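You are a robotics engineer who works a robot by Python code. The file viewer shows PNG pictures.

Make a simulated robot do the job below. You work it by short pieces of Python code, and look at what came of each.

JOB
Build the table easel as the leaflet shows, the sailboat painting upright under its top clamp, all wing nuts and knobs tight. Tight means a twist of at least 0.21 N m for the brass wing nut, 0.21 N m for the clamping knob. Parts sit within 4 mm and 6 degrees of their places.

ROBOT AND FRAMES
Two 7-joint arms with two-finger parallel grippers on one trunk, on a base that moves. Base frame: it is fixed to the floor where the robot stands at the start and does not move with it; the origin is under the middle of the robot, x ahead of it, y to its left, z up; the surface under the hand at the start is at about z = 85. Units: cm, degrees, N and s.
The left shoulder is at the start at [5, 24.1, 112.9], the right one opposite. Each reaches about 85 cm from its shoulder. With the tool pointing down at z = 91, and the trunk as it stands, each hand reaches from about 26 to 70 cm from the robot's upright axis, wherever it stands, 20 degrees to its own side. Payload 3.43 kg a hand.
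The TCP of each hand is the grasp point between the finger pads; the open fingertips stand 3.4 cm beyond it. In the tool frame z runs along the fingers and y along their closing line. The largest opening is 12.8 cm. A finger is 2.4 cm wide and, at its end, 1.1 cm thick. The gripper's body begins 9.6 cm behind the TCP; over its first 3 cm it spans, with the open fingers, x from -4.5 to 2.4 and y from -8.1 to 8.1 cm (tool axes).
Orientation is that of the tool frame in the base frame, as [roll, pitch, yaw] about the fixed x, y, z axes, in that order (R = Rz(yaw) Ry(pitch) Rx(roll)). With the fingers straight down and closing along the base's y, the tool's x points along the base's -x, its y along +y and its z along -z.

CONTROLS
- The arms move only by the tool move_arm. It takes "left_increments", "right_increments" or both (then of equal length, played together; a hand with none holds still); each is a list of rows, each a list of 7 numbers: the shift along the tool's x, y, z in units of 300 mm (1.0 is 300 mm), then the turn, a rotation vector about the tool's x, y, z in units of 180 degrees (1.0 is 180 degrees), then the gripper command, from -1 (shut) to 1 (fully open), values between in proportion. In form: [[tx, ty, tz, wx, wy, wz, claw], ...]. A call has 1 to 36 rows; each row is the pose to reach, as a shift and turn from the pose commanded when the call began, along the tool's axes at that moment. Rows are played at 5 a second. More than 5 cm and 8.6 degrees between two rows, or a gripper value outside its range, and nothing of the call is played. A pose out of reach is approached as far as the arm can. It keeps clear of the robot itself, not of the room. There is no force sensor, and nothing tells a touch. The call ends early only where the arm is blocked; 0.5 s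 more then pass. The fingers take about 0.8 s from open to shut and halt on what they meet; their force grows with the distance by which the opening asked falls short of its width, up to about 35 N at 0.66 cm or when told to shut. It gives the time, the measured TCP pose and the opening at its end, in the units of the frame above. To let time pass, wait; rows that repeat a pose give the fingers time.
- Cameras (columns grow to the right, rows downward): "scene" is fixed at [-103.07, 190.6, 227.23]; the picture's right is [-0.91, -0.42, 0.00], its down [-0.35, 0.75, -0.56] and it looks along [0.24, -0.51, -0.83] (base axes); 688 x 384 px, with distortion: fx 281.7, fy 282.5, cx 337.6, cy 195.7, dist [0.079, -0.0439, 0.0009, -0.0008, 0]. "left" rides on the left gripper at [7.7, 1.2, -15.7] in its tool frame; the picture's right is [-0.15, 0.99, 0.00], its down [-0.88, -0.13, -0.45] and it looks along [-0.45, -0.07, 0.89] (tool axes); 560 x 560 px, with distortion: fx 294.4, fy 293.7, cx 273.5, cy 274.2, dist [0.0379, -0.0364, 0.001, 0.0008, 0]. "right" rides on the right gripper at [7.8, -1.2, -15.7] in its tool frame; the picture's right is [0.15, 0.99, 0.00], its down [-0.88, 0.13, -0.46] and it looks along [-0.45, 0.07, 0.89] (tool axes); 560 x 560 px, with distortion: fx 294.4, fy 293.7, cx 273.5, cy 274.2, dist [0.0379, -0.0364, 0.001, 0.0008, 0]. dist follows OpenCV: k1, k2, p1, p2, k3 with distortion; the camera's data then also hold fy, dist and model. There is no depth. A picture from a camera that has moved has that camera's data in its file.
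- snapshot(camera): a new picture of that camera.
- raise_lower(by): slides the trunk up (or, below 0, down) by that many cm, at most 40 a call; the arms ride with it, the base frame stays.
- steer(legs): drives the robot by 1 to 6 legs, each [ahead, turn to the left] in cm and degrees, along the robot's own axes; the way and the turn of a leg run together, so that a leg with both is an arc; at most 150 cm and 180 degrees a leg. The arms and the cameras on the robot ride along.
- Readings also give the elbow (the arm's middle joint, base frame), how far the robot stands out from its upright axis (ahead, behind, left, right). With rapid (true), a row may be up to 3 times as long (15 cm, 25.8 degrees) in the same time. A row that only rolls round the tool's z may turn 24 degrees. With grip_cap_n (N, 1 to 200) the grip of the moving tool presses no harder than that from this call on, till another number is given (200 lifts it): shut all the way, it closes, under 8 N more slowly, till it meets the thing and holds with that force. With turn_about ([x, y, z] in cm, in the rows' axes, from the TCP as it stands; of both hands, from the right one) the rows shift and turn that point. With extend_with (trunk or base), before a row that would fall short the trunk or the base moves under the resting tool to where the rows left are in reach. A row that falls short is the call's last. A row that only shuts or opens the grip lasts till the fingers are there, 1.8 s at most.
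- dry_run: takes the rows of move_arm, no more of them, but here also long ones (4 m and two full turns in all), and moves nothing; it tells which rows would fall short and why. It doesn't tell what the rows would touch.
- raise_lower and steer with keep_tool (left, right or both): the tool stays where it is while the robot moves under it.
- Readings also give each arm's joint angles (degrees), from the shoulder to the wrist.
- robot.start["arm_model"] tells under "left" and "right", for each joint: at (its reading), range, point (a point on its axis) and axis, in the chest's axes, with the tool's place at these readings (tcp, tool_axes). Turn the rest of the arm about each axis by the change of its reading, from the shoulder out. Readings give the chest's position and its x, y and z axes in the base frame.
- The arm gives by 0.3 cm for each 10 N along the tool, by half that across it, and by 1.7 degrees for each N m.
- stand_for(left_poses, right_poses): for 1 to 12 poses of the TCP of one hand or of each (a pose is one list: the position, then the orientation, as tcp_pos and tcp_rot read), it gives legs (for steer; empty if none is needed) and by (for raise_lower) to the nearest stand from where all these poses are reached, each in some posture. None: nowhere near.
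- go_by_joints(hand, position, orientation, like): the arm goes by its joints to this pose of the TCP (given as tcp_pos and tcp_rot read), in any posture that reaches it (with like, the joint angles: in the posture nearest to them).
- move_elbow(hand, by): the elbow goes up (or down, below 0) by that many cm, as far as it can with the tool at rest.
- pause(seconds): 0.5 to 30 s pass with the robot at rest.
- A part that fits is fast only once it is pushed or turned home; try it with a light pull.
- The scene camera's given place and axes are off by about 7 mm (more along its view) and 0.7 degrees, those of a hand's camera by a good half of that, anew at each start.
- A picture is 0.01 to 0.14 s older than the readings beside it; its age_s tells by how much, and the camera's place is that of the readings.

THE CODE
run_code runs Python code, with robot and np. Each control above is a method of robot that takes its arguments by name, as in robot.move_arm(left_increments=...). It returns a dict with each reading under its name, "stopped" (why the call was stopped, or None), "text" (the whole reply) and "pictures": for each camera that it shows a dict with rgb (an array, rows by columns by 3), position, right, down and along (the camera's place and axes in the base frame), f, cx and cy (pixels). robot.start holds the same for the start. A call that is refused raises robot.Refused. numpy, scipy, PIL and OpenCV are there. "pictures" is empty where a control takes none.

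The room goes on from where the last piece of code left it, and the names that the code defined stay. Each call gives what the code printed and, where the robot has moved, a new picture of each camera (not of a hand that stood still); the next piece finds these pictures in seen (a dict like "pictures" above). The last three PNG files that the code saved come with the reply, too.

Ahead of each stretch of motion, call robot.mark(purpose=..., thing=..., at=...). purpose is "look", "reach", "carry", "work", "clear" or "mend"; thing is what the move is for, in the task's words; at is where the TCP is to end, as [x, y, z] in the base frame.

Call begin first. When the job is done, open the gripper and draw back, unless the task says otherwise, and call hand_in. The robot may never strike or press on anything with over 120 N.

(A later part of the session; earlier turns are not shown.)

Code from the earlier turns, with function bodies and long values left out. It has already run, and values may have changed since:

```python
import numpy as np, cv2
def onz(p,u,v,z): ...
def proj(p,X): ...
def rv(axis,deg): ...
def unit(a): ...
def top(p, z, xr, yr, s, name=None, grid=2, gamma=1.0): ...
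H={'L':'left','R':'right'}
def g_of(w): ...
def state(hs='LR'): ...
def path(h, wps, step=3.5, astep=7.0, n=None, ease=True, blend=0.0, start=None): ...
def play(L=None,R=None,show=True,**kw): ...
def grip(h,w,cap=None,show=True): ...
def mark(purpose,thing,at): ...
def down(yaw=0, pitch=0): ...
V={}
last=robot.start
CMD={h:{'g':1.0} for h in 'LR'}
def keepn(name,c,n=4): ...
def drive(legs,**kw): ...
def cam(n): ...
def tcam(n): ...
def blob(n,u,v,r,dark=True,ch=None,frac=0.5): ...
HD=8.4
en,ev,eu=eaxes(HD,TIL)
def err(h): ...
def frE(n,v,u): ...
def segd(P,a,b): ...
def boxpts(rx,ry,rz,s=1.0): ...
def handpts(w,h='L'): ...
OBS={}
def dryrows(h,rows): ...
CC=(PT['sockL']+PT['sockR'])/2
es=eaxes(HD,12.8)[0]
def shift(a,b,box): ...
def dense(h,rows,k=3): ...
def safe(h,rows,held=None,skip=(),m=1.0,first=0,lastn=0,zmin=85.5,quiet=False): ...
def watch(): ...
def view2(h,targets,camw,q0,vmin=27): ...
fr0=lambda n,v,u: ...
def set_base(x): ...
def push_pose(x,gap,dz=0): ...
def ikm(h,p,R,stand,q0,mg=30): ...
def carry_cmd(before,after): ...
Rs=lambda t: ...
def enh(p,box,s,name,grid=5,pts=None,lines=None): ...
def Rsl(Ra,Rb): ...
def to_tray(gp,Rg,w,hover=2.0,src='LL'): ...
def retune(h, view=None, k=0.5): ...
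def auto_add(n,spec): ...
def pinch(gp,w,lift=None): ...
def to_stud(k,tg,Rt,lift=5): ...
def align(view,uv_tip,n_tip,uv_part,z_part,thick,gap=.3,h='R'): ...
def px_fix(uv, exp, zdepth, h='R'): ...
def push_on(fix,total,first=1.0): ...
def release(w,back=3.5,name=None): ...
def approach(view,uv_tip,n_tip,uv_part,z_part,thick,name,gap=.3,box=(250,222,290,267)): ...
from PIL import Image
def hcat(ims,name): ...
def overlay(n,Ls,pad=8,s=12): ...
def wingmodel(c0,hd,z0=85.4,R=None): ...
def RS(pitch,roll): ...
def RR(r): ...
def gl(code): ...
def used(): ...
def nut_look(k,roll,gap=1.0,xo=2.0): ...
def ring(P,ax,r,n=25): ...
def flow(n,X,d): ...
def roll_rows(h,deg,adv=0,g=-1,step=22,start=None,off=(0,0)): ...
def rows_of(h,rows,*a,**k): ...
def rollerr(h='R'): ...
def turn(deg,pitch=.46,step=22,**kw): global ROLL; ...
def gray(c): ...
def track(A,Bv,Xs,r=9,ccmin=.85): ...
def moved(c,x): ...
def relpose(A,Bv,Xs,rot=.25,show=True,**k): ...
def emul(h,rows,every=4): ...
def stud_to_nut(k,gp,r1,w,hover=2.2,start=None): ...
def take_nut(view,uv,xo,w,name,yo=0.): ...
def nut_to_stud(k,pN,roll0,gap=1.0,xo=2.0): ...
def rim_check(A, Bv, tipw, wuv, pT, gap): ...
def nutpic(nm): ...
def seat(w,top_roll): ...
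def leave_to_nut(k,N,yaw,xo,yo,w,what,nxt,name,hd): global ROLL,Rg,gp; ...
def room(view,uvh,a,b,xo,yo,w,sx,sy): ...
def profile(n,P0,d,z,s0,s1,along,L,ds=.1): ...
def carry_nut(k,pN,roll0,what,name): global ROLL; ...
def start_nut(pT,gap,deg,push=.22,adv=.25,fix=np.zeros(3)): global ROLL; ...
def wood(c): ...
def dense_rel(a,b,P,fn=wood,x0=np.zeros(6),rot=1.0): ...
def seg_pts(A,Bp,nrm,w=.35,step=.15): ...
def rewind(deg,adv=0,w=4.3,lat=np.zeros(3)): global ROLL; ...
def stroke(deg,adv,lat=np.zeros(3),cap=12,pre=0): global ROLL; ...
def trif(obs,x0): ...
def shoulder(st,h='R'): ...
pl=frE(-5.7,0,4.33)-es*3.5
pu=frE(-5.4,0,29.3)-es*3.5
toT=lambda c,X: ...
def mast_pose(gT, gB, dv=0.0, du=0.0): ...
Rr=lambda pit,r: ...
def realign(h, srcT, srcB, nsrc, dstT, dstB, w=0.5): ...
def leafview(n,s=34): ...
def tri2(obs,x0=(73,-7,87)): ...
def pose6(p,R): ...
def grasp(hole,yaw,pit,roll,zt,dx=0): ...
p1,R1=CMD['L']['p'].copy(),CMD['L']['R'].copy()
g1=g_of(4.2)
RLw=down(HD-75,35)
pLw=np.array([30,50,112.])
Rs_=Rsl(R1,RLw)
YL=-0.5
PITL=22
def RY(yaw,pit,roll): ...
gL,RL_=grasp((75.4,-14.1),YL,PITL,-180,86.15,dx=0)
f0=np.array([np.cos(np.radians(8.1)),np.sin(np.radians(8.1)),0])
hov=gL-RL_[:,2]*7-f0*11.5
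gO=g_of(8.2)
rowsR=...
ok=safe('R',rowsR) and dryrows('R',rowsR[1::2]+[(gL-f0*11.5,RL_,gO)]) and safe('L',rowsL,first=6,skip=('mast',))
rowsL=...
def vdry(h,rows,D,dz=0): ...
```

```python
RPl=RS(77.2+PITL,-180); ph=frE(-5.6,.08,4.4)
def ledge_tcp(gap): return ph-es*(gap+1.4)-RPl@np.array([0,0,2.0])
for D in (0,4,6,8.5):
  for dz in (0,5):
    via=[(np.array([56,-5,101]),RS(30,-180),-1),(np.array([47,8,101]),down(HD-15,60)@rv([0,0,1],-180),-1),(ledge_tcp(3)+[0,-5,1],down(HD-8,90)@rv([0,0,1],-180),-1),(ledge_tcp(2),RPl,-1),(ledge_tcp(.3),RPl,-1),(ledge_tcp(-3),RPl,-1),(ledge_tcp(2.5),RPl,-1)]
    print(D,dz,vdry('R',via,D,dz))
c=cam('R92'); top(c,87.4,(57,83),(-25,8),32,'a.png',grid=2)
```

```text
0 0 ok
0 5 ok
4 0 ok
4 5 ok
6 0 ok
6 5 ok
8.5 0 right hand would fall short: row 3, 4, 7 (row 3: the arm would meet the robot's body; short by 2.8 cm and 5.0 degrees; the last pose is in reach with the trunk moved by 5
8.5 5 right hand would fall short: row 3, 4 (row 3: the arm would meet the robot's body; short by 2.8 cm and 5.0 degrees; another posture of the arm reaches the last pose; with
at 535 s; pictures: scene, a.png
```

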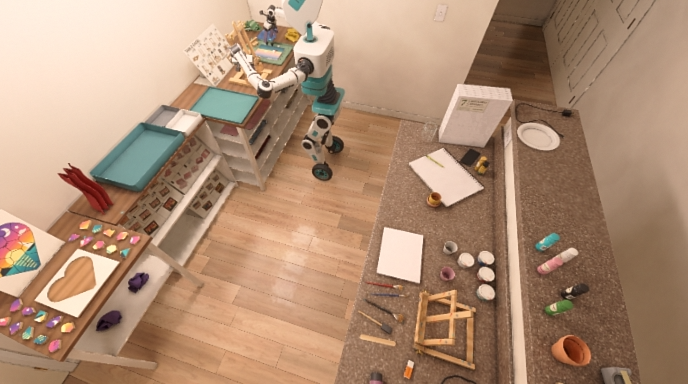

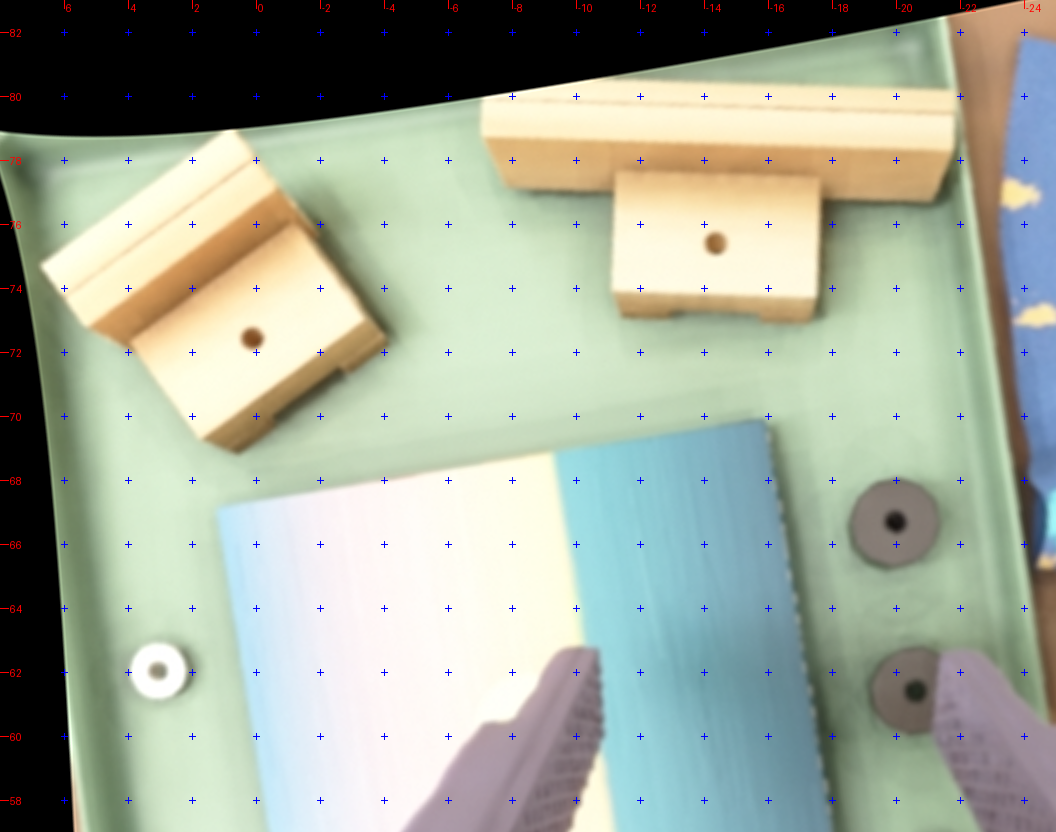

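```python
def vstand(h,rows,st,dz=0):
    x0,y0,h0=last['robot x, y, heading']; Rz=rv([0,0,1],h0-st[2])
    rr=[(Rz@(p-[st[0],st[1],dz])+[x0,y0,0],Rz@R,g) for p,R,g in rows]; t=robot.dry_run(**{H[h]+'_increments':rows_of(h,rr)})['text']; return 'ok' if 'every row is in reach' in t else t[28:150]
YL=-1.5; gL,RL_=grasp((75.4,-14.33),YL,PITL,-180,86.15)
r180=rv([0,0,1],-180)
for st in [(-4.2,21.5,20),(-3.5,21.5,18),(-4.8,21.5,23),(-3,21.5,15)]:
  for dz in (0,4):
    A=[(gL-RL_[:,2]*5,RL_,-1),(gL,RL_,-1)]
    via=[(np.array([60,-5,101]),RS(30,-180),-1),(np.array([50,9,101]),down(HD-25,55)@r180,-1),(ledge_tcp(3)+[0,-5,1.5],down(HD-15,85)@r180,-1),(ledge_tcp(2),RPl,-1),(ledge_tcp(.3),RPl,-1),(ledge_tcp(-3),RPl,-1),(ledge_tcp(2.5),RPl,-1)]
    K=[(np.array([61.5,-20.5,89.5]),RS(0,-150),-1),(np.array([50,6,103]),down(HD-20,45)@r180,-1),(pl-es*2+[0,-6,0],down(HD-15,70)@r180,-1),(pl-es*2.5,RS(77.2,-205),-1)]+[(pl,RS(77.2,r),-1) for r in range(-210,111,20)]
    print(st,dz,'| pick',vstand('R',A,st,dz),'| place',vstand('R',via,st,dz),'| knob',vstand('R',K,st,dz))
```

```text
(-4.2, 21.5, 20) 0 | pick ok | place  row 3, 4, 5, 6, 7 (row 3: the arm would meet the robot's body; short by 1.8 cm and 3.0 degrees; another posture of the ar | knob  row 3, 17, 18, 19, 20, 21 (row 3: joint 4, 6 at its end (1 is at the shoulder); short by 11.6 cm and 16.0 degrees; anothe
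(-4.2, 21.5, 20) 4 | pick ok | place  row 3, 4, 5, 6, 7 (row 3: the arm would meet the robot's body; short by 2.3 cm and 4.0 degrees; another posture of the ar | knob  row 17, 18, 19, 20, 21 (row 17: joint 6, 7 at its end (1 is at the shoulder); short by 0.2 cm and 21.0 degrees; another p
(-3.5, 21.5, 18) 0 | pick ok | place  row 3, 4, 5, 6, 7 (row 3: the arm would meet the robot's body; short by 2.2 cm and 4.0 degrees; another posture of the ar | knob  row 3, 17, 18, 19, 20, 21 (row 3: joint 4, 6 at its end (1 is at the shoulder); short by 9.3 cm and 12.0 degrees; another
(-3.5, 21.5, 18) 4 | pick ok | place  row 3, 4, 5, 6, 7 (row 3: the arm would meet the robot's body; short by 2.7 cm and 5.0 degrees; another posture of the ar | knob  row 17, 18, 19, 20, 21 (row 17: joint 6, 7 at its end (1 is at the shoulder); short by 0.2 cm and 19.0 degrees; another p
(-4.8, 21.5, 23) 0 | pick ok | place  row 3, 4, 5, 6, 7 (row 3: the arm would meet the robot's body; short by 1.2 cm and 2.0 degrees; another posture of the ar | knob  row 3, 4, 17, 18, 19, 20, 21 (row 3: joint 4, 6 at its end (1 is at the shoulder); short by 13.8 cm and 19.0 degrees; ano
(-4.8, 21.5, 23) 4 | pick ok | place  row 3, 4, 5, 6, 7 (row 3: the arm would meet the robot's body; short by 1.7 cm and 3.0 degrees; another posture of the ar | knob  row 3, 17, 18, 19, 20, 21 (row 3: joint 4, 6 at its end (1 is at the shoulder); short by 12.7 cm and 18.0 degrees; anothe
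(-3, 21.5, 15) 0 | pick ok | place  row 3, 4, 5, 6, 7 (row 3: the arm would meet the robot's body; short by 2.4 cm and 4.0 degrees; another posture of the ar | knob  row 17, 18, 19, 20, 21 (row 17: joint 6, 7 at its end (1 is at the shoulder); short by 0.3 cm and 8.0 degrees; another po
(-3, 21.5, 15) 4 | pick  row 2 (row 2: joint 7 at its end (1 is at the shoulder); short by 0.8 cm and 0.0 degrees; another posture of the arm reac | place  row 3, 4 (row 3: the arm would meet the robot's body; short by 0.8 cm and 1.0 degrees; another posture of the arm reaches | knob  row 17, 18, 19, 20, 21 (row 17: joint 6, 7 at its end (1 is at the shoulder); short by 0.2 cm and 14.0 degrees; another p
at 535 s; pictures: scene
```

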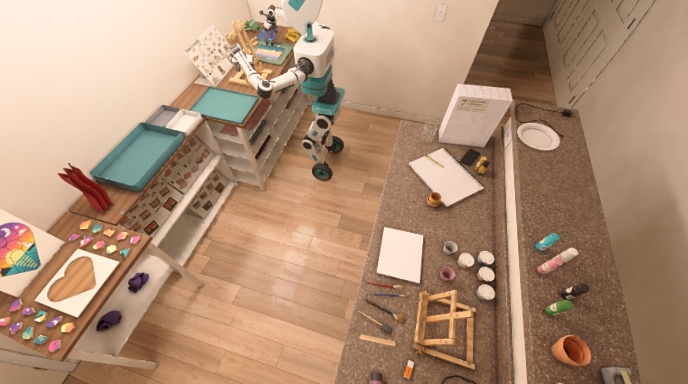

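```python
mark('reach','ledge',gL)
drive([[11.5,0]])
keepn('R93','right',5)
c=cam('R93'); top(c,87.4,(70,83),(-24,-4),45,'a.png',grid=1); print(proj(c,[[75.4,-14.33,87.4]]))
```

```text
L pos [ 41.17  51.68 112.05] rot [-179.8   35.1  114.1] w 4.15 | meas-cmd [0. 0. 0.] [0. 0. 0.] 
   q [106.9, 69.1, -83.8, 104.7, 122.1, -80.6, -34.1] elbow [10.69, 76.54, 120.79]
R pos [ 71.49 -13.91  95.73] rot [-180.   -21.9   -0.5] w 8.16 | meas-cmd [0. 0. 0.] [0. 0. 0.] 
   q [78.4, 48.5, -65.5, 58.2, 69.2, -78.0, -164.3] elbow [33.61, -19.46, 113.58]
t 536.4 stopped None base [0.23, 22.24, 8.0] chest [0.59, 22.2, 116.96]
means [174.8, 150.1, 165.2, 152.4, 172.2]
[[274.75 219.45]]
at 536 s; pictures: scene, right, left, a.png
```

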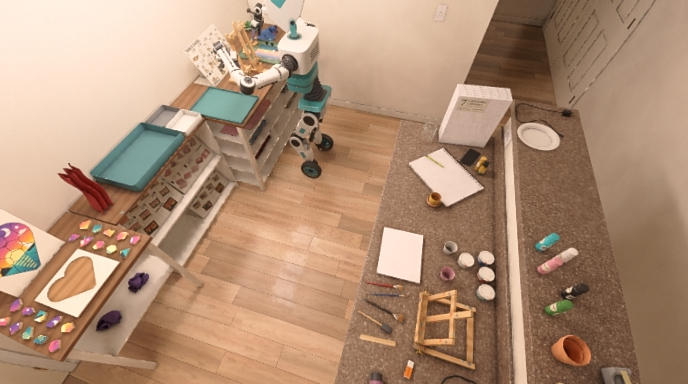

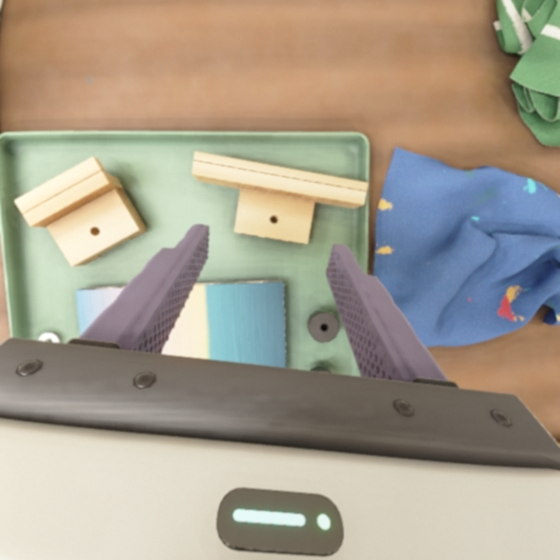

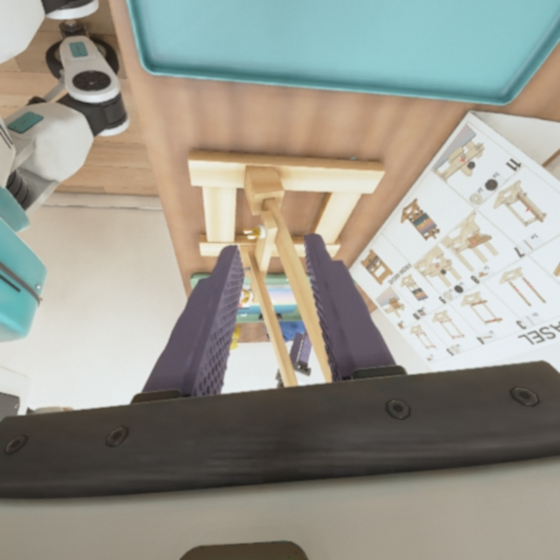

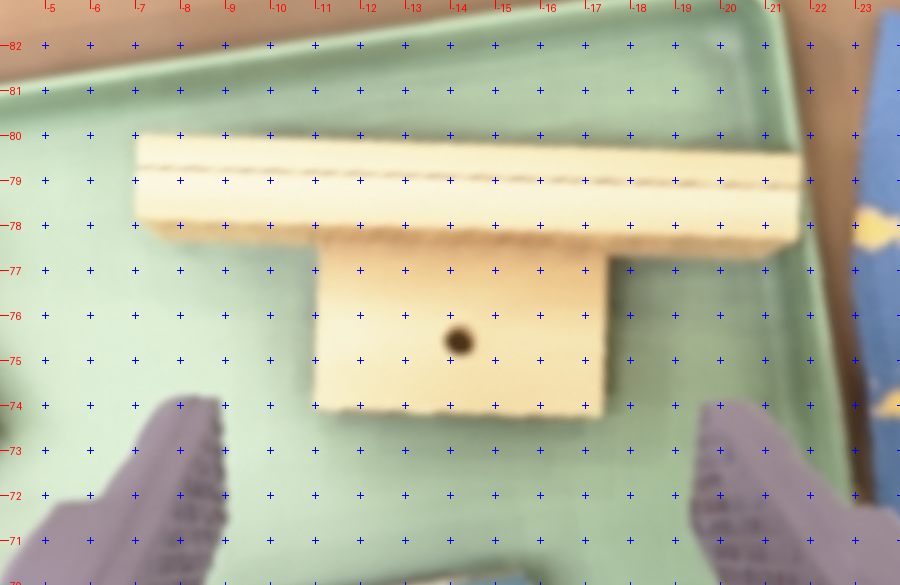

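```python
c=cam('R93'); uvh=blob('R93',273.8,219,6); X,e=tri2([('R93',uvh),('R92',blob('R92',271.5,75,6))]); print(X,e)
hL=onz(c,*uvh,87.4); YL=-1.6; gL,RL_=grasp(hL,YL,PITL,-180,86.15); off=c['tp']-CMD['R']['p']; print(hL,off); gL=gL-off
rows=path('R',[(gL-RL_[:,2]*2.5,RL_,gO),(gL,RL_,gO)],n=6)
if dryrows('R',rows):
    play(R=rows,show=False); print(err('R')); grip('R',0)
    keepn('R94','right',5); c=cam('R94'); enh(V['R94'],(190,170,370,300),6,'a.png',grid=10,pts=proj(c,[hL]))
```

```text
[ 75.42 -14.29  87.3 ] 0.8463852843084396
[ 75.4  -14.21  87.4 ] [ 0.04 -0.04 -0.  ]
(array([-0.09, -0.08,  0.14]), array([ 0.06,  0.2 , -0.09]))
R pos [ 74.04 -14.23  89.45] rot [180.  -21.8  -1.7] w 6.32 | meas-cmd [-0.05 -0.1   0.15] [ 0.01  0.2  -0.1 ] 
   q [74.6, 41.2, -65.5, 44.2, 67.9, -70.0, -169.3] elbow [35.34, -16.33, 110.95]
t 539.8 stopped None base [0.27, 22.25, 8.0] chest [0.63, 22.19, 117.01]
means [156.8, 156.1, 158.8, 156.4, 159.2]
at 540 s; pictures: scene, right, a.png
```

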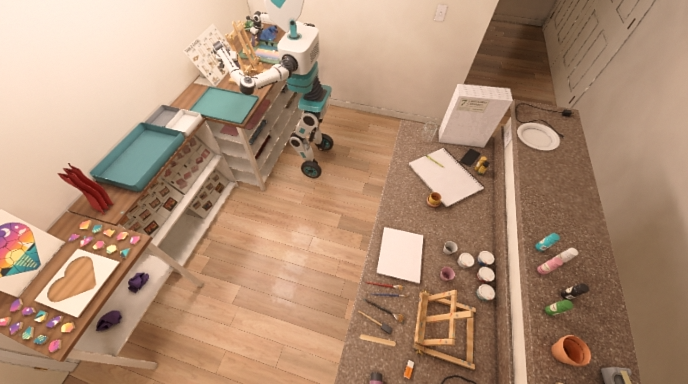

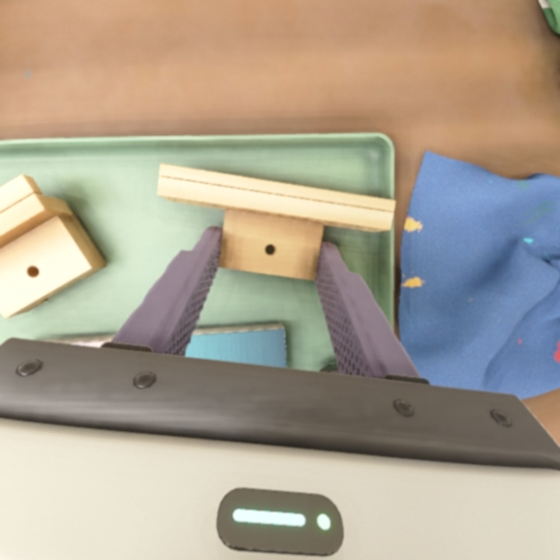

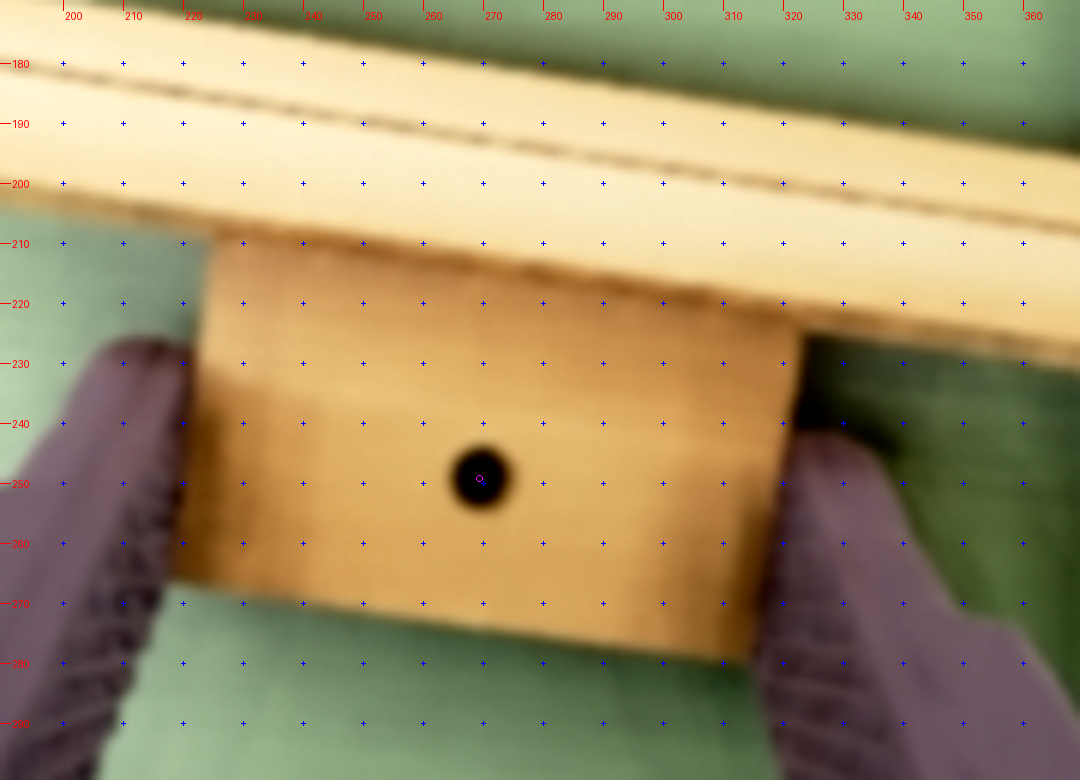

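```python
import inspect
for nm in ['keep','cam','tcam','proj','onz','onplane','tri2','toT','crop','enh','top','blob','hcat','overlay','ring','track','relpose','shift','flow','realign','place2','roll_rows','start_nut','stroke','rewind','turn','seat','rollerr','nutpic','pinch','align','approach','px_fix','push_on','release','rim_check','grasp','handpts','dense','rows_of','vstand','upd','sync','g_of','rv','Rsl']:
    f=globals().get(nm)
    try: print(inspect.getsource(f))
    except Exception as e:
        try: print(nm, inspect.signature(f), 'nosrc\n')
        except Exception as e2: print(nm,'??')
state()
```

```text
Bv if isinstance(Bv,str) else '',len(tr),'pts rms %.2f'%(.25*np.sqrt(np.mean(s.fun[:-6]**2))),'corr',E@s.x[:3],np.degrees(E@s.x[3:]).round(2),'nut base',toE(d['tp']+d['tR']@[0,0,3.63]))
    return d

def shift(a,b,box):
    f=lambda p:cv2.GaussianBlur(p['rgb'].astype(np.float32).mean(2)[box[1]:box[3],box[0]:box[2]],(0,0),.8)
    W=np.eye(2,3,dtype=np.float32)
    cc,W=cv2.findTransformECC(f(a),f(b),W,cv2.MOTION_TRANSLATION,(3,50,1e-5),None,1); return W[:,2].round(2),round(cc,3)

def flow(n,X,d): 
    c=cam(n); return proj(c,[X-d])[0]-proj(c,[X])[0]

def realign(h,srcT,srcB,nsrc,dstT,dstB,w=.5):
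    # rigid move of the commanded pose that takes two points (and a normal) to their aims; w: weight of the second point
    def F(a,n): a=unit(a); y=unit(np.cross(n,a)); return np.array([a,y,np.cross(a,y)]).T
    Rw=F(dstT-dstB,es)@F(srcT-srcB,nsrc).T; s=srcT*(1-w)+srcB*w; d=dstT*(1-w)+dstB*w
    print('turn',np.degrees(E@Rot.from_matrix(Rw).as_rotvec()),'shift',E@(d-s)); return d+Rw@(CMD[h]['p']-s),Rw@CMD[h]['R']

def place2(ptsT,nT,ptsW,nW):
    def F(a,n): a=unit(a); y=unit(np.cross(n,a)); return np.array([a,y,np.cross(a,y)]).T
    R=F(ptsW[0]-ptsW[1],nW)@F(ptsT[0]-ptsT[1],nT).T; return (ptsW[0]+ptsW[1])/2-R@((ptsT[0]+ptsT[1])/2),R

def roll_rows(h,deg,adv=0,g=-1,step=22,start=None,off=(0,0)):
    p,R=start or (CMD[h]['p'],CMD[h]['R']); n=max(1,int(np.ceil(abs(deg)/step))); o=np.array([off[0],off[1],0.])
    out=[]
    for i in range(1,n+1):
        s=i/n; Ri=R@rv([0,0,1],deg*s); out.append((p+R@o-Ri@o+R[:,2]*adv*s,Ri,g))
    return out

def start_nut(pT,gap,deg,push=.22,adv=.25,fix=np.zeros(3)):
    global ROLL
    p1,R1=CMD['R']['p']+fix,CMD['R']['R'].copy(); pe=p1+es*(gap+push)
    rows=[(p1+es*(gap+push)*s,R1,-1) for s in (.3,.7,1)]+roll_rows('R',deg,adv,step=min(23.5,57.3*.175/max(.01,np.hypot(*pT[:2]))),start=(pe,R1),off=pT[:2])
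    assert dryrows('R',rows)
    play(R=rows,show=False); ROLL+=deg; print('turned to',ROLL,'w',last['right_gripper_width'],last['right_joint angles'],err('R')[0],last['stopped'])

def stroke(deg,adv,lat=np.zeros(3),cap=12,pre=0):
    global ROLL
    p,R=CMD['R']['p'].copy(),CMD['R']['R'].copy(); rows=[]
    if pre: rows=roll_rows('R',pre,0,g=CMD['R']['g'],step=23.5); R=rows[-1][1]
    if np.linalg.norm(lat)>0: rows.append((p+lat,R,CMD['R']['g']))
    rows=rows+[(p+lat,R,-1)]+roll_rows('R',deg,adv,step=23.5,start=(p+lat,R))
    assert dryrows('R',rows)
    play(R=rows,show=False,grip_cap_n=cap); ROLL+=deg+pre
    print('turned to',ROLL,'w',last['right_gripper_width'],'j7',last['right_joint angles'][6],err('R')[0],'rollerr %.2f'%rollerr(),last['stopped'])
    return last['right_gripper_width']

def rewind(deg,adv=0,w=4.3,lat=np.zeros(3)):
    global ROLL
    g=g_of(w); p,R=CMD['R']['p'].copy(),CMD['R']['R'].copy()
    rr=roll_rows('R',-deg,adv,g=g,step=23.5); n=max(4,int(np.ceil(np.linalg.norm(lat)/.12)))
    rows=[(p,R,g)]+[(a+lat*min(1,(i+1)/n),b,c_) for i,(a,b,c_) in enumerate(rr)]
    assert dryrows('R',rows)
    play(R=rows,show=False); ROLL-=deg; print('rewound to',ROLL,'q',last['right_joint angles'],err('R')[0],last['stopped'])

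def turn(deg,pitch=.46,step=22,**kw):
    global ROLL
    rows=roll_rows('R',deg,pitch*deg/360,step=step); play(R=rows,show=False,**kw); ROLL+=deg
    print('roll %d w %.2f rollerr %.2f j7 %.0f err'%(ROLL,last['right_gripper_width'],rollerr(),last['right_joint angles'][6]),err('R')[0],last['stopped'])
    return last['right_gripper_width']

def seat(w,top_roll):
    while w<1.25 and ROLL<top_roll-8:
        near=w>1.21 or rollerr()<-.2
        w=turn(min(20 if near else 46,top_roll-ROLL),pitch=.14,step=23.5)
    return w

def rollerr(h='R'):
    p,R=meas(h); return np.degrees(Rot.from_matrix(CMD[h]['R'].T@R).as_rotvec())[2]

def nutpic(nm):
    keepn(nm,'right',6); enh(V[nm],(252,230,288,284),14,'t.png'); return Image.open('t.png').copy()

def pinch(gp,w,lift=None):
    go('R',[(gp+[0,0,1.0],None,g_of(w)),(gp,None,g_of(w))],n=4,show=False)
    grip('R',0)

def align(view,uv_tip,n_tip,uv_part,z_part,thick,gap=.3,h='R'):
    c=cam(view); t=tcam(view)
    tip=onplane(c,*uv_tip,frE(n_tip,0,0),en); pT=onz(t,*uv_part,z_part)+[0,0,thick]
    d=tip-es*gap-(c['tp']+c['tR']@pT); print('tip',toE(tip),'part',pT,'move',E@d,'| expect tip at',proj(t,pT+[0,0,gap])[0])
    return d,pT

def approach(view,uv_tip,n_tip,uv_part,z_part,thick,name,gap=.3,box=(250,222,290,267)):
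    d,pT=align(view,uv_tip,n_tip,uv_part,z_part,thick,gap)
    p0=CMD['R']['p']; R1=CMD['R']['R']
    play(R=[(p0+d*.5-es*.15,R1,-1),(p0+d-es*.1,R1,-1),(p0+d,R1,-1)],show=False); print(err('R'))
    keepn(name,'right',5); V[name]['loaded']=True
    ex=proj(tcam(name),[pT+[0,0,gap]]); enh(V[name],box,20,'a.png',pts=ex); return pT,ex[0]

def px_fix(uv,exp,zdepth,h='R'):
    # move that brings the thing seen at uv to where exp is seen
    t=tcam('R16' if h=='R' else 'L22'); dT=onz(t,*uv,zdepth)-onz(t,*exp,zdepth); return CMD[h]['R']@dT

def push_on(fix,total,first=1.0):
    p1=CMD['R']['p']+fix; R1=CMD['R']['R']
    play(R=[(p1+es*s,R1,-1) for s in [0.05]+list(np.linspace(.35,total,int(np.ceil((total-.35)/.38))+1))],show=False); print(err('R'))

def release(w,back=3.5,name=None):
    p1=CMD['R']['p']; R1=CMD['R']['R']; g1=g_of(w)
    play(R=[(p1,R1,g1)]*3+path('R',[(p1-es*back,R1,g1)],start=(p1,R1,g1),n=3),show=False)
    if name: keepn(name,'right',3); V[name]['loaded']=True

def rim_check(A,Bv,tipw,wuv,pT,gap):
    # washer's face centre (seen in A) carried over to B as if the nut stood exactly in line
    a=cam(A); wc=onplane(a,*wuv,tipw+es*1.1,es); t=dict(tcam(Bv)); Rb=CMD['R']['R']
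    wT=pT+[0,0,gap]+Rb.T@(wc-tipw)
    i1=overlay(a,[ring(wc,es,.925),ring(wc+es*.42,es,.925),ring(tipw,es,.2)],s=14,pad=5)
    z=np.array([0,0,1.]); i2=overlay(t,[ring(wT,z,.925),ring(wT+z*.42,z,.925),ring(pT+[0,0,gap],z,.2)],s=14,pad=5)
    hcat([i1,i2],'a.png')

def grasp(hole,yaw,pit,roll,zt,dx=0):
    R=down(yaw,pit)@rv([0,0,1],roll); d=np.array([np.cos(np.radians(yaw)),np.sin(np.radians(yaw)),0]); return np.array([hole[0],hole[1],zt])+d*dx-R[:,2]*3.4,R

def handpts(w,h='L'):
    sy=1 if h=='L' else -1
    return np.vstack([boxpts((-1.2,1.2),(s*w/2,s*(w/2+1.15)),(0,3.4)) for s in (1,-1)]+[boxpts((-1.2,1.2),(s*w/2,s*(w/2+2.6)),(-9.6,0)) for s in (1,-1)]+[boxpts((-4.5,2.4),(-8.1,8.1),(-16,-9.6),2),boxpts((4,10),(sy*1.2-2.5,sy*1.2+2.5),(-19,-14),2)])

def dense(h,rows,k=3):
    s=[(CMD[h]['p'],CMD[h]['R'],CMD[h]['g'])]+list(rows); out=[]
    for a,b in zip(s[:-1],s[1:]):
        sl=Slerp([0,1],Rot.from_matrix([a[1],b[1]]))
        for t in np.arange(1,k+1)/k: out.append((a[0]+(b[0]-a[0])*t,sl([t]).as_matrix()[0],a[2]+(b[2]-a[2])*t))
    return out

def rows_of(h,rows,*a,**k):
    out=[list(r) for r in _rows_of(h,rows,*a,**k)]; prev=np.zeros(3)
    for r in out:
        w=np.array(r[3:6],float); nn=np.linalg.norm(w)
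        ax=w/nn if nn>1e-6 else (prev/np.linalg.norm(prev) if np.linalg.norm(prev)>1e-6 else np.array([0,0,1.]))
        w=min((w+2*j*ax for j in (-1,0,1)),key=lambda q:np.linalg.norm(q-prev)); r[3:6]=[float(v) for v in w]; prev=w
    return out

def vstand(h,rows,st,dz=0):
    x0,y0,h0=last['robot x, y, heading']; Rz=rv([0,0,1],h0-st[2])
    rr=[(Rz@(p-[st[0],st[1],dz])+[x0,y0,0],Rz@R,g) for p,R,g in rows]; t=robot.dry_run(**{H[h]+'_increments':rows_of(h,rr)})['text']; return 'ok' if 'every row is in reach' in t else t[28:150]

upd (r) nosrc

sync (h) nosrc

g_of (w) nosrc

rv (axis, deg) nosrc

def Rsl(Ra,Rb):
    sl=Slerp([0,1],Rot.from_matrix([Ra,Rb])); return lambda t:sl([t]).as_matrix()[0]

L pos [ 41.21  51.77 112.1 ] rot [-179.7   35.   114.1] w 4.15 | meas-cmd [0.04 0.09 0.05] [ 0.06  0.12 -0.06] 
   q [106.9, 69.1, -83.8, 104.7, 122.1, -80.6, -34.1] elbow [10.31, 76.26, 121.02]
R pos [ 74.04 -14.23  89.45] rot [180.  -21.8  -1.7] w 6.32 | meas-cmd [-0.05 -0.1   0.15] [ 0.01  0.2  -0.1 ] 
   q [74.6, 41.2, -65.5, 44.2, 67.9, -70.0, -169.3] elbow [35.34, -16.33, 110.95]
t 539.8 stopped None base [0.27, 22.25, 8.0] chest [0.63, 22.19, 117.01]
at 540 s; pictures: none, as the robot has not moved
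```

```python
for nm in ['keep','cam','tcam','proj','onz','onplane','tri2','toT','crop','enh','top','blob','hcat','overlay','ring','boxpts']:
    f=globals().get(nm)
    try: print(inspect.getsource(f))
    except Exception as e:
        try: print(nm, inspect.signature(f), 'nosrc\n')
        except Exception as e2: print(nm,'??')
print({k:(np.round(v[0],1),np.round(v[1],1),v[2]) for k,v in OBS.items()})
print(CC,en,ev,eu,es,HD,ph,RPl)
s=robot.snapshot(camera='scene')['pictures']['scene']; r=robot.snapshot(camera='right')['pictures']['right']; l=robot.snapshot(camera='left')['pictures']['left']
Image.fromarray(np.hstack([l['rgb'],r['rgb']])).save('a.png'); Image.fromarray(s['rgb']).resize((1376,768),Image.LANCZOS).save('b.png')
```

```text
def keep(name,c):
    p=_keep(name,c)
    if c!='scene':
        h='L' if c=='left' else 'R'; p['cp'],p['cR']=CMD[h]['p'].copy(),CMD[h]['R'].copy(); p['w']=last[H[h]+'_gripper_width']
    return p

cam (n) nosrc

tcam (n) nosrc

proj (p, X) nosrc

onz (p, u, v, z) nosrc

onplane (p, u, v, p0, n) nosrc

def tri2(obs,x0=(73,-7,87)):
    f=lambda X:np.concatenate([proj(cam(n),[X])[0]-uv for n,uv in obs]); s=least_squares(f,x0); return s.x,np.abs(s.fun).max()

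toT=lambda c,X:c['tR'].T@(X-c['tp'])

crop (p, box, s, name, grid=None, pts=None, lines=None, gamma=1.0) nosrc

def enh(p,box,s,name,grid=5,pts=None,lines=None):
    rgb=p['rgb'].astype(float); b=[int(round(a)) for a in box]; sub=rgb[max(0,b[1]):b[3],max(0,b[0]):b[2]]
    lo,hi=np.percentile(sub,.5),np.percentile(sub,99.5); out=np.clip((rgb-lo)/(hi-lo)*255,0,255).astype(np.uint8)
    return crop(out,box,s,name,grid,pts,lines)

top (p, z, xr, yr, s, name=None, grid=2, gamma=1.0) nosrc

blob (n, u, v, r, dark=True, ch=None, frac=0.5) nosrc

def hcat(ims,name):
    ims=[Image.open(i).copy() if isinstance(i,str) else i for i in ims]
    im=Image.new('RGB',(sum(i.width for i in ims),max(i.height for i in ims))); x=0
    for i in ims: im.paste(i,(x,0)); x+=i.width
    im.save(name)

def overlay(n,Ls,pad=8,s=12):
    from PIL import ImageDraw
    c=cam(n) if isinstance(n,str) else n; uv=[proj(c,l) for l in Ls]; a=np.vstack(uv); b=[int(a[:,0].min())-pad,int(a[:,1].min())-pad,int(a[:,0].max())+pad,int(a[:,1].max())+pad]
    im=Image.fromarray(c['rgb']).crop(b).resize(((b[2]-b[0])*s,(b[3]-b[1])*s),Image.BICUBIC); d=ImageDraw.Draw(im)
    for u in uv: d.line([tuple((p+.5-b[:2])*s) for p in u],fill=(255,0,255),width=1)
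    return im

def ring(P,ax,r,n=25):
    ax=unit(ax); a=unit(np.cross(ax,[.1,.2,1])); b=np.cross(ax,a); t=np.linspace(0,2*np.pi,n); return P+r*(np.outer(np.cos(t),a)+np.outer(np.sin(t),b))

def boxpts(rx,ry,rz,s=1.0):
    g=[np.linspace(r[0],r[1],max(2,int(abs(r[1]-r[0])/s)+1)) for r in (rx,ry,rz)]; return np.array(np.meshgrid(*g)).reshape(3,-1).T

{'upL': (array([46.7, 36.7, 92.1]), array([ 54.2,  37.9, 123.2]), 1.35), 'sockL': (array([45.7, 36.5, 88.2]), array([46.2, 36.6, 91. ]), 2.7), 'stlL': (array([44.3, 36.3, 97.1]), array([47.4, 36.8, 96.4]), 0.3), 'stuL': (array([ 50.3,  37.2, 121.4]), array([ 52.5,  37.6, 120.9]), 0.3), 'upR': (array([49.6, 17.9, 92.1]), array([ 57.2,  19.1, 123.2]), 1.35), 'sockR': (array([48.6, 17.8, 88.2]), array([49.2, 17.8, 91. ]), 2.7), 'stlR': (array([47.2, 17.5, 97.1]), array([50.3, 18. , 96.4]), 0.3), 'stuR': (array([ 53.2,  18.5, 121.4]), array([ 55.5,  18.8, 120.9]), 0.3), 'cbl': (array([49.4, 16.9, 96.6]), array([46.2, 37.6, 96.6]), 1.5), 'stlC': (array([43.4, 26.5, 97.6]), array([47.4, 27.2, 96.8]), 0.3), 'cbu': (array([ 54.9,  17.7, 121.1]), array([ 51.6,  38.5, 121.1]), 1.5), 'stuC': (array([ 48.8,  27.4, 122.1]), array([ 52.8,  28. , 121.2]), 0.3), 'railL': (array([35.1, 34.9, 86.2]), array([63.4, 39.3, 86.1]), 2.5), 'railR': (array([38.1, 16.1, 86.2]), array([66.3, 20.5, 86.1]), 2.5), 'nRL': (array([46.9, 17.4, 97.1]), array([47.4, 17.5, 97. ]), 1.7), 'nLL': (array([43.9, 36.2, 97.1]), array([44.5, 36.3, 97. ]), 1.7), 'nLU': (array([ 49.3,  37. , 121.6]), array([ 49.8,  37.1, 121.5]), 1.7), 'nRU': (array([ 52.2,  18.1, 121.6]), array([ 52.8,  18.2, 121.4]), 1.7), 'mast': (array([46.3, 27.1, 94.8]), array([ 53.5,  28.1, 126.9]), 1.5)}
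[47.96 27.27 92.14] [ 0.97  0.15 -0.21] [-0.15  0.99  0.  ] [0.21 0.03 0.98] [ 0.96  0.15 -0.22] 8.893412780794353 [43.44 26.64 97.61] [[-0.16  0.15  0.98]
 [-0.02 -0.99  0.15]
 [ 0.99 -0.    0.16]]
at 540 s; pictures: a.png, b.png
```

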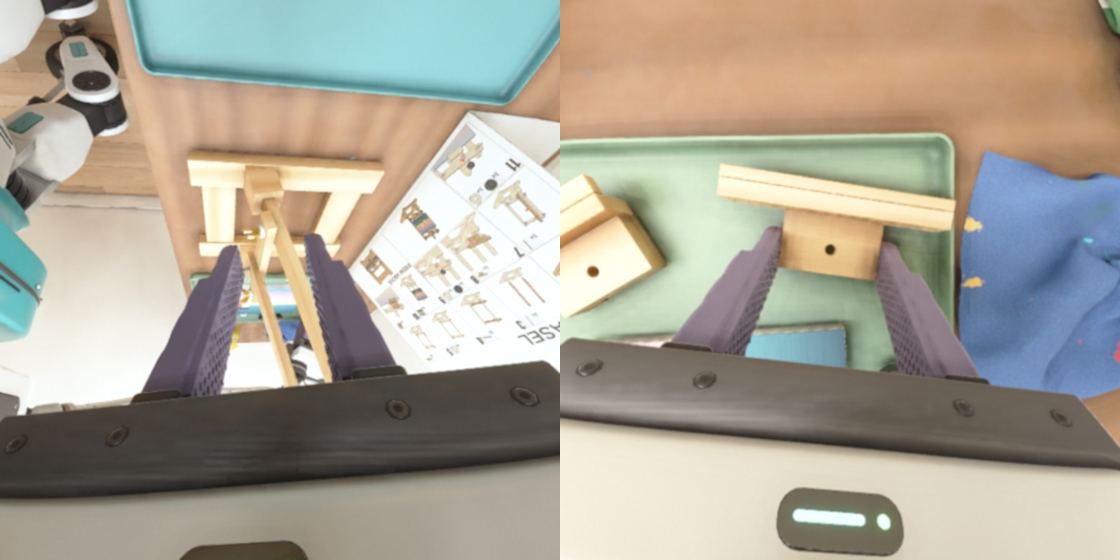

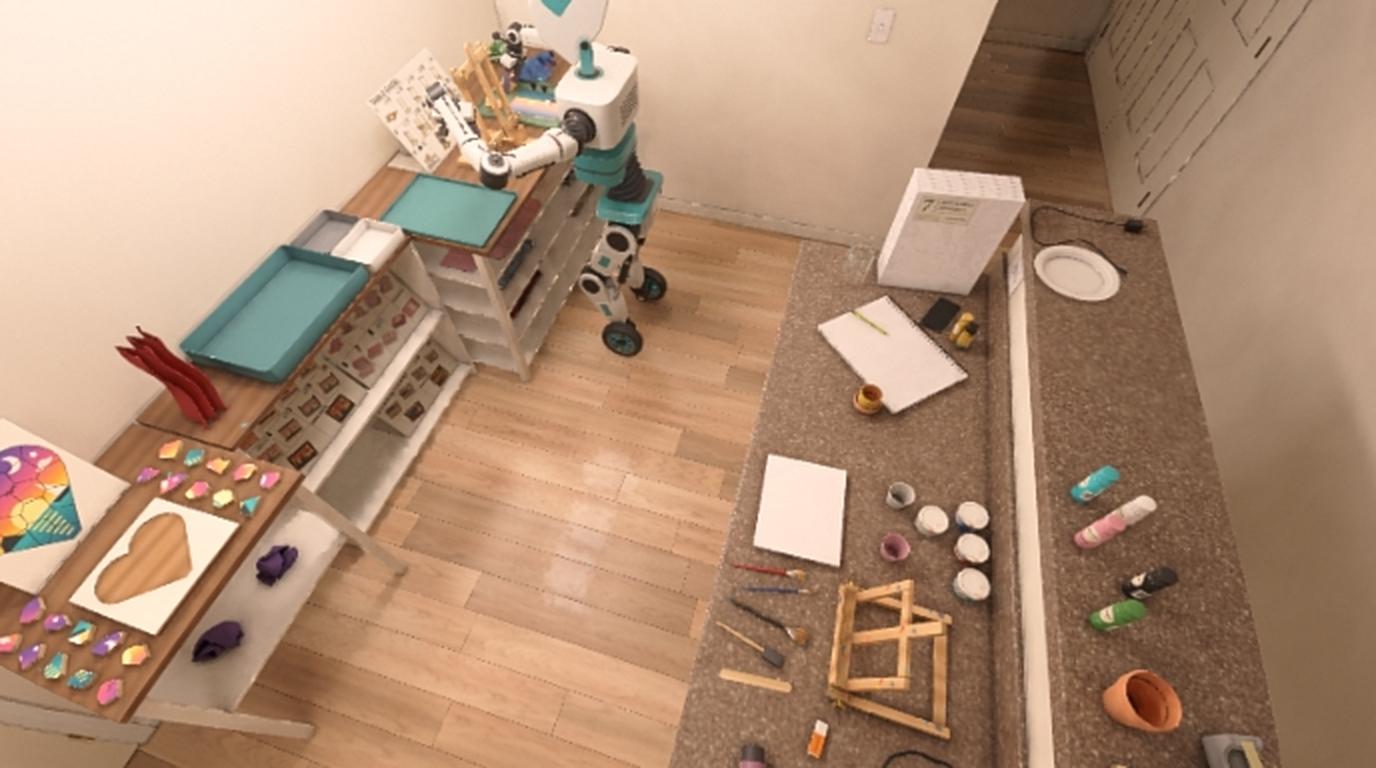

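```python
c=cam('R94'); hT=toT(c,np.array([75.4,-14.21,87.37])); print('hole in tool',hT)
axT=c['tR'].T@np.array([0,0,-1.]); upT=c['tR'].T@np.array([np.cos(np.radians(-1.6)),np.sin(np.radians(-1.6)),0]); sdT=np.cross(axT,upT)
print(axT,upT,sdT)
def ledgepts():
    a=boxpts((-1.6,2.2),(-3.25,3.25),(0,2.0)); b=boxpts((2.2,4.1),(-7,7),(-1.6,2.0))
    P=np.vstack([a,b]); return hT+np.outer(P[:,0],upT)+np.outer(P[:,1],sdT)+np.outer(P[:,2],axT)
LP=ledgepts()
p0=CMD['R']['p'].copy(); R0=CMD['R']['R'].copy()
rows=path('R',[(p0+[-0.3,0,3.5],R0,-1),(np.array([66,-9,99.5]),RY(3,26,-180),-1)],blend=2)
print(len(rows)); 
if safe('R',rows,held=LP,first=1):
    mark('carry','ledge',list(ledge_tcp(-1.5)))
    play(R=rows,show=False); state('R')
    if last['stopped'] is None:
        drive([[-6,0]])
keepn('R95','right',3); Image.fromarray(V['R95']['rgb']).save('a.png')
```

```text
hole in tool [ 0.48 -0.05  2.36]
[-0.37 -0.    0.93] [ 0.93 -0.    0.37] [0. 1. 0.]
7
clearance 18.7 at upR row 6 of 7, lowest 87.3 OK
R pos [65.97 -9.09 99.47] rot [-179.9  -25.8    2.8] w 6.32 | meas-cmd [-0.03 -0.09 -0.03] [ 0.08  0.2  -0.16] 
   q [76.9, 58.3, -64.0, 85.2, 69.3, -81.5, -151.0] elbow [30.06, -23.79, 113.75]
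t 541.5 stopped None base [0.27, 22.25, 8.0] chest [0.62, 22.19, 117.0]
L pos [ 35.26  50.87 111.95] rot [-179.8   35.1  114.2] w 4.15 | meas-cmd [0. 0. 0.] [0. 0. 0.] 
   q [106.9, 69.1, -83.8, 104.7, 122.1, -80.7, -34.1] elbow [4.46, 75.59, 120.96]
R pos [60.04 -9.84 99.63] rot [179.9 -26.1   3. ] w 6.32 | meas-cmd [0. 0. 0.] [0. 0. 0.] 
   q [76.9, 58.4, -64.0, 85.7, 68.9, -81.4, -150.7] elbow [24.05, -24.49, 113.66]
t 542.8 stopped None base [-4.89, 21.05, 8.2] chest [-5.3, 21.32, 116.91]
means [171.0, 183.1, 184.9]
at 543 s; pictures: scene, right, left, a.png
```

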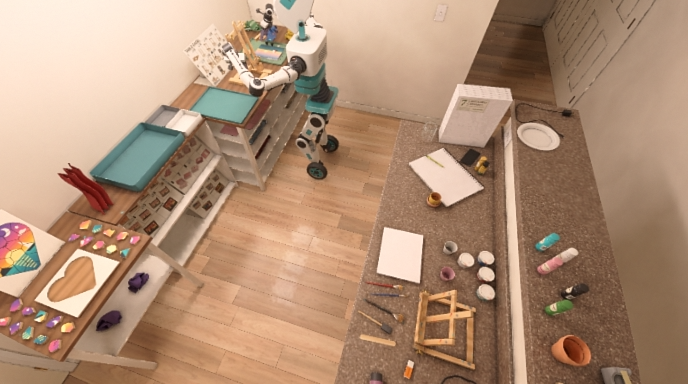

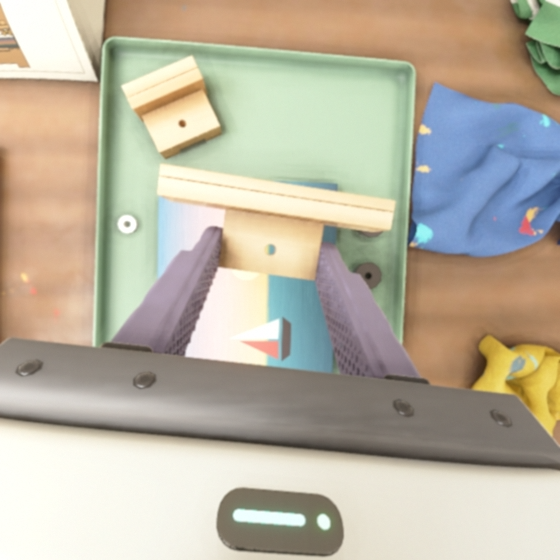

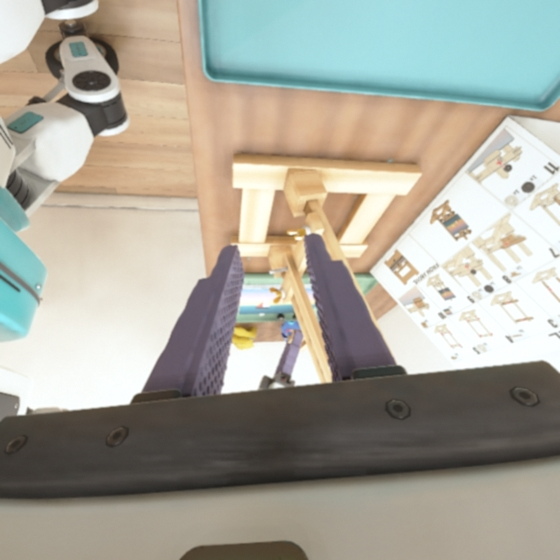

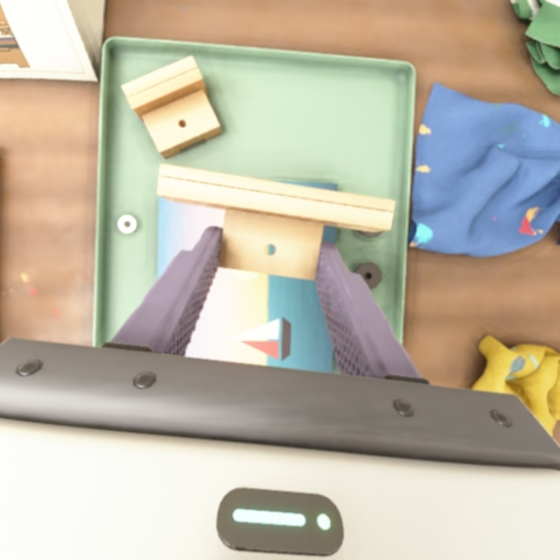

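```python
V['R95']['loaded']=True
print(shift(V['R94'],V['R95'],(235,215,315,268)))
tipBw=frE(-5.6,0.09,4.43); print(tipBw,ph)
upW=unit(eu-es*(eu@es))
RPl=np.array([upW,np.cross(es,upW),es]).T@np.array([upT,sdT,axT]); print(RPl.round(3), RS(99.2,-180).round(3))
def ltcp(gap,tip=None): return (tipBw if tip is None else tip)-es*(gap+1.4)-RPl@hT
print(ltcp(1),ledge_tcp(1))
rows=path('R',[(np.array([53,-2.5,101.]),RS(33,-180),-1),(np.array([45,9,101.]),RY(HD-15,62,-180),-1),(ltcp(3)+[0,-5,1],RY(HD-8,90,-180),-1),(ltcp(2.2),RPl,-1),(ltcp(0.9),RPl,-1)],blend=2.5)
print(len(rows)); ok=safe('R',rows,held=LP,skip=('stlC',),m=.8); emul('R',rows,3)
```

```text
(array([-0.91, -0.24], dtype=float32), 0.65)
[43.45 26.65 97.64] [43.44 26.64 97.61]
[[-0.15  0.15  0.98]
 [-0.03 -0.99  0.15]
 [ 0.99 -0.    0.16]] [[-0.16  0.15  0.97]
 [-0.03 -0.99  0.15]
 [ 0.99 -0.    0.16]]
[38.91 25.9  97.32] [39.18 25.97 97.83]
16
clearance -0.0 at upR row 9 of 16, lowest 90.3 NOT OK
[58.9 -8.7 99.9] [  76.   60.  -64.   90.   69.  -81. -148.] 0.0 elbow [ 23. -25. 114.]
[ 52.7  -1.6 100.8] [  73.   64.  -64.  115.   61.  -79. -132.] 0.0 elbow [ 21. -27. 113.]
[ 47.4   5.5 100.9] [  68.   55.  -70.  136.   29.  -95. -100.] 0.0 elbow [ 25. -23. 110.]
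[ 42.2  13.1 100.1] [  59.   34.  -86.  139.  -11. -115.  -92.] 0.0 elbow [ 28. -14. 103.]
[38.3 21.  98.6] [  50.   20. -100.  126.  -47. -114.  -95.] 0.0 elbow [27. -7. 97.]
[39.  25.9 97.3] [  51.   16. -105.  115.  -53. -106.  -88.] 0.0 elbow [27. -5. 97.]
at 543 s; pictures: none, as the robot has not moved
```

```python
def why(h,rows,held,skip=()):
    out={}
    for i,(p,R,g) in enumerate(dense(h,rows)):
        w=(g+1)*6.4; Pn=handpts(max(w,last[H[h]+'_gripper_width']) if g<=-1 else w,h); nh=len(Pn)
        if held is not None: Pn=np.vstack([Pn,held])
        W=p+Pn@R.T
        for k,(a,b,r) in OBS.items():
            if k in skip: continue
            d=segd(W,a,b)-r; j=d.argmin()
            if k not in out or d[j]<out[k][0]: out[k]=(round(d[j],1),i//3,'held' if j>=nh else 'hand',Pn[j].round(1))
    for k,v in sorted(out.items(),key=lambda kv:kv[1][0])[:5]: print('  ',k,v)
why('R',rows,LP,('stlC',))
for v1,v2 in [((52,-4,101),(42.5,7,101)),((51,-4,101),(41,6,100.5))]:
    rows=path('R',[(np.array(v1,float),RS(33,-180),-1),(np.array(v2,float),RY(HD-15,62,-180),-1),(ltcp(3.5)+[0,-5,.7],RY(HD-8,90,-180),-1),(ltcp(2.6),RPl,-1),(ltcp(0.9),RPl,-1)],blend=2.5)
    print(len(rows)); ok=safe('R',rows,held=LP,skip=('stlC',),m=.8); why('R',rows,LP); print(dryrows('R',rows))
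```

```text
upR (np.float64(-0.0), 9, 'held', array([ 3.5, -7. ,  5.7]))
   nRL (np.float64(-0.0), 9, 'hand', array([-1.2, -4.3,  3.4]))
   mast (np.float64(1.6), 12, 'held', array([ 3.5, -7. ,  5.7]))
   stlR (np.float64(1.7), 9, 'hand', array([-1.2, -4.3,  3.4]))
   cbl (np.float64(1.9), 8, 'held', array([ 1.8, -7. ,  5. ]))
17
clearance 1.3 at nRL row 9 of 17, lowest 90.3 OK
   stlC (np.float64(0.1), 16, 'held', array([-0.6, -0. ,  4.1]))
   nRL (np.float64(1.3), 9, 'held', array([ 1.8, -7. ,  5. ]))
   upR (np.float64(2.2), 9, 'held', array([ 3.5, -7. ,  5.7]))
   mast (np.float64(2.2), 16, 'held', array([ 3.5, -0. ,  5.7]))
   nLL (np.float64(2.3), 16, 'held', array([ 1.8, -7. ,  5. ]))
True
17
clearance 1.3 at nRL row 9 of 17, lowest 90.3 OK
right hand would fall short: row 8, 9, 10, 11, 12, 13, 14 (row 8: joint 4 at its end (1 is at the shoulder); short by 1.1 cm and 2.0 degrees; another posture of the arm reaches the last pose; with extend_with the robot looks for a place from which the rows are in reach)
   stlC (np.float64(0.1), 16, 'held', array([-0.6, -0. ,  4.1]))
   nRL (np.float64(1.3), 10, 'held', array([ 1.8, -7. ,  5. ]))
   mast (np.float64(2.2), 16, 'held', array([ 3.5, -0. ,  5.7]))
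   nLL (np.float64(2.3), 16, 'held', array([ 1.8, -7. ,  5. ]))
   stlR (np.float64(2.9), 10, 'held', array([ 1.8, -7. ,  5. ]))
right hand would fall short: row 8, 9, 10, 11, 12, 13, 14 (row 8: joint 4 at its end (1 is at the shoulder); short by 1.1 cm and 2.0 degrees; another posture of the arm reaches the last pose; with extend_with the robot looks for a place from which the rows are in reach)
False
at 543 s; pictures: scene
```

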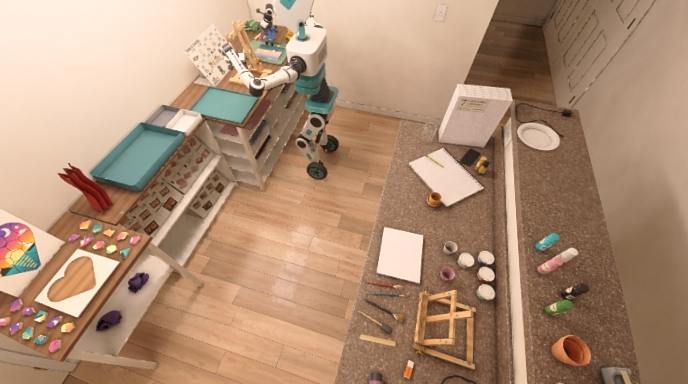

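```python
rows=path('R',[(np.array((52,-4,101.5)),RS(33,-180),-1),(np.array((42.3,7,102.)),RY(HD-15,62,-180),-1),(ltcp(3.5)+[0,-5,1.2],RY(HD-8,90,-180),-1),(ltcp(2.6),RPl,-1),(ltcp(0.9),RPl,-1)],blend=2.5,step=3.0)
print(len(rows)); why('R',rows,LP)
if safe('R',rows,held=LP,skip=('stlC',),m=1.2):
    play(R=rows,show=False); state('R'); print(err('R'))
    keepn('R96','right',5); V['R96']['loaded']=True; keepn('L39','left',3)
    Image.fromarray(V['R96']['rgb']).save('a.png')
    enh(V['R96'],(250,230,290,270),20,'b.png',pts=proj(cam('R96'),[tipBw]))
    print(proj(cam('R96'),[tipBw]), proj(tcam('R96'),[hT,hT+axT*1.4,hT+axT*2.3]))
```

```text
18
   stlC (np.float64(0.1), 17, 'held', array([-0.6, -0. ,  4.1]))
   nRL (np.float64(2.2), 11, 'held', array([-0.6, -3.3,  4.1]))
   mast (np.float64(2.2), 17, 'held', array([ 3.5, -0. ,  5.7]))
   nLL (np.float64(2.3), 17, 'held', array([ 1.8, -7. ,  5. ]))
   upR (np.float64(2.6), 10, 'held', array([ 3.5, -7. ,  5.7]))
clearance 2.2 at nRL row 11 of 18, lowest 90.3 OK
right hand would fall short: row 10, 11 (row 10: joint 4 at its end (1 is at the shoulder); short by 2.8 cm and 5.0 degrees; another posture of the arm reaches the last pose; with extend_with the robot looks for a place from which the rows are in reach)
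at 543 s; pictures: scene
```

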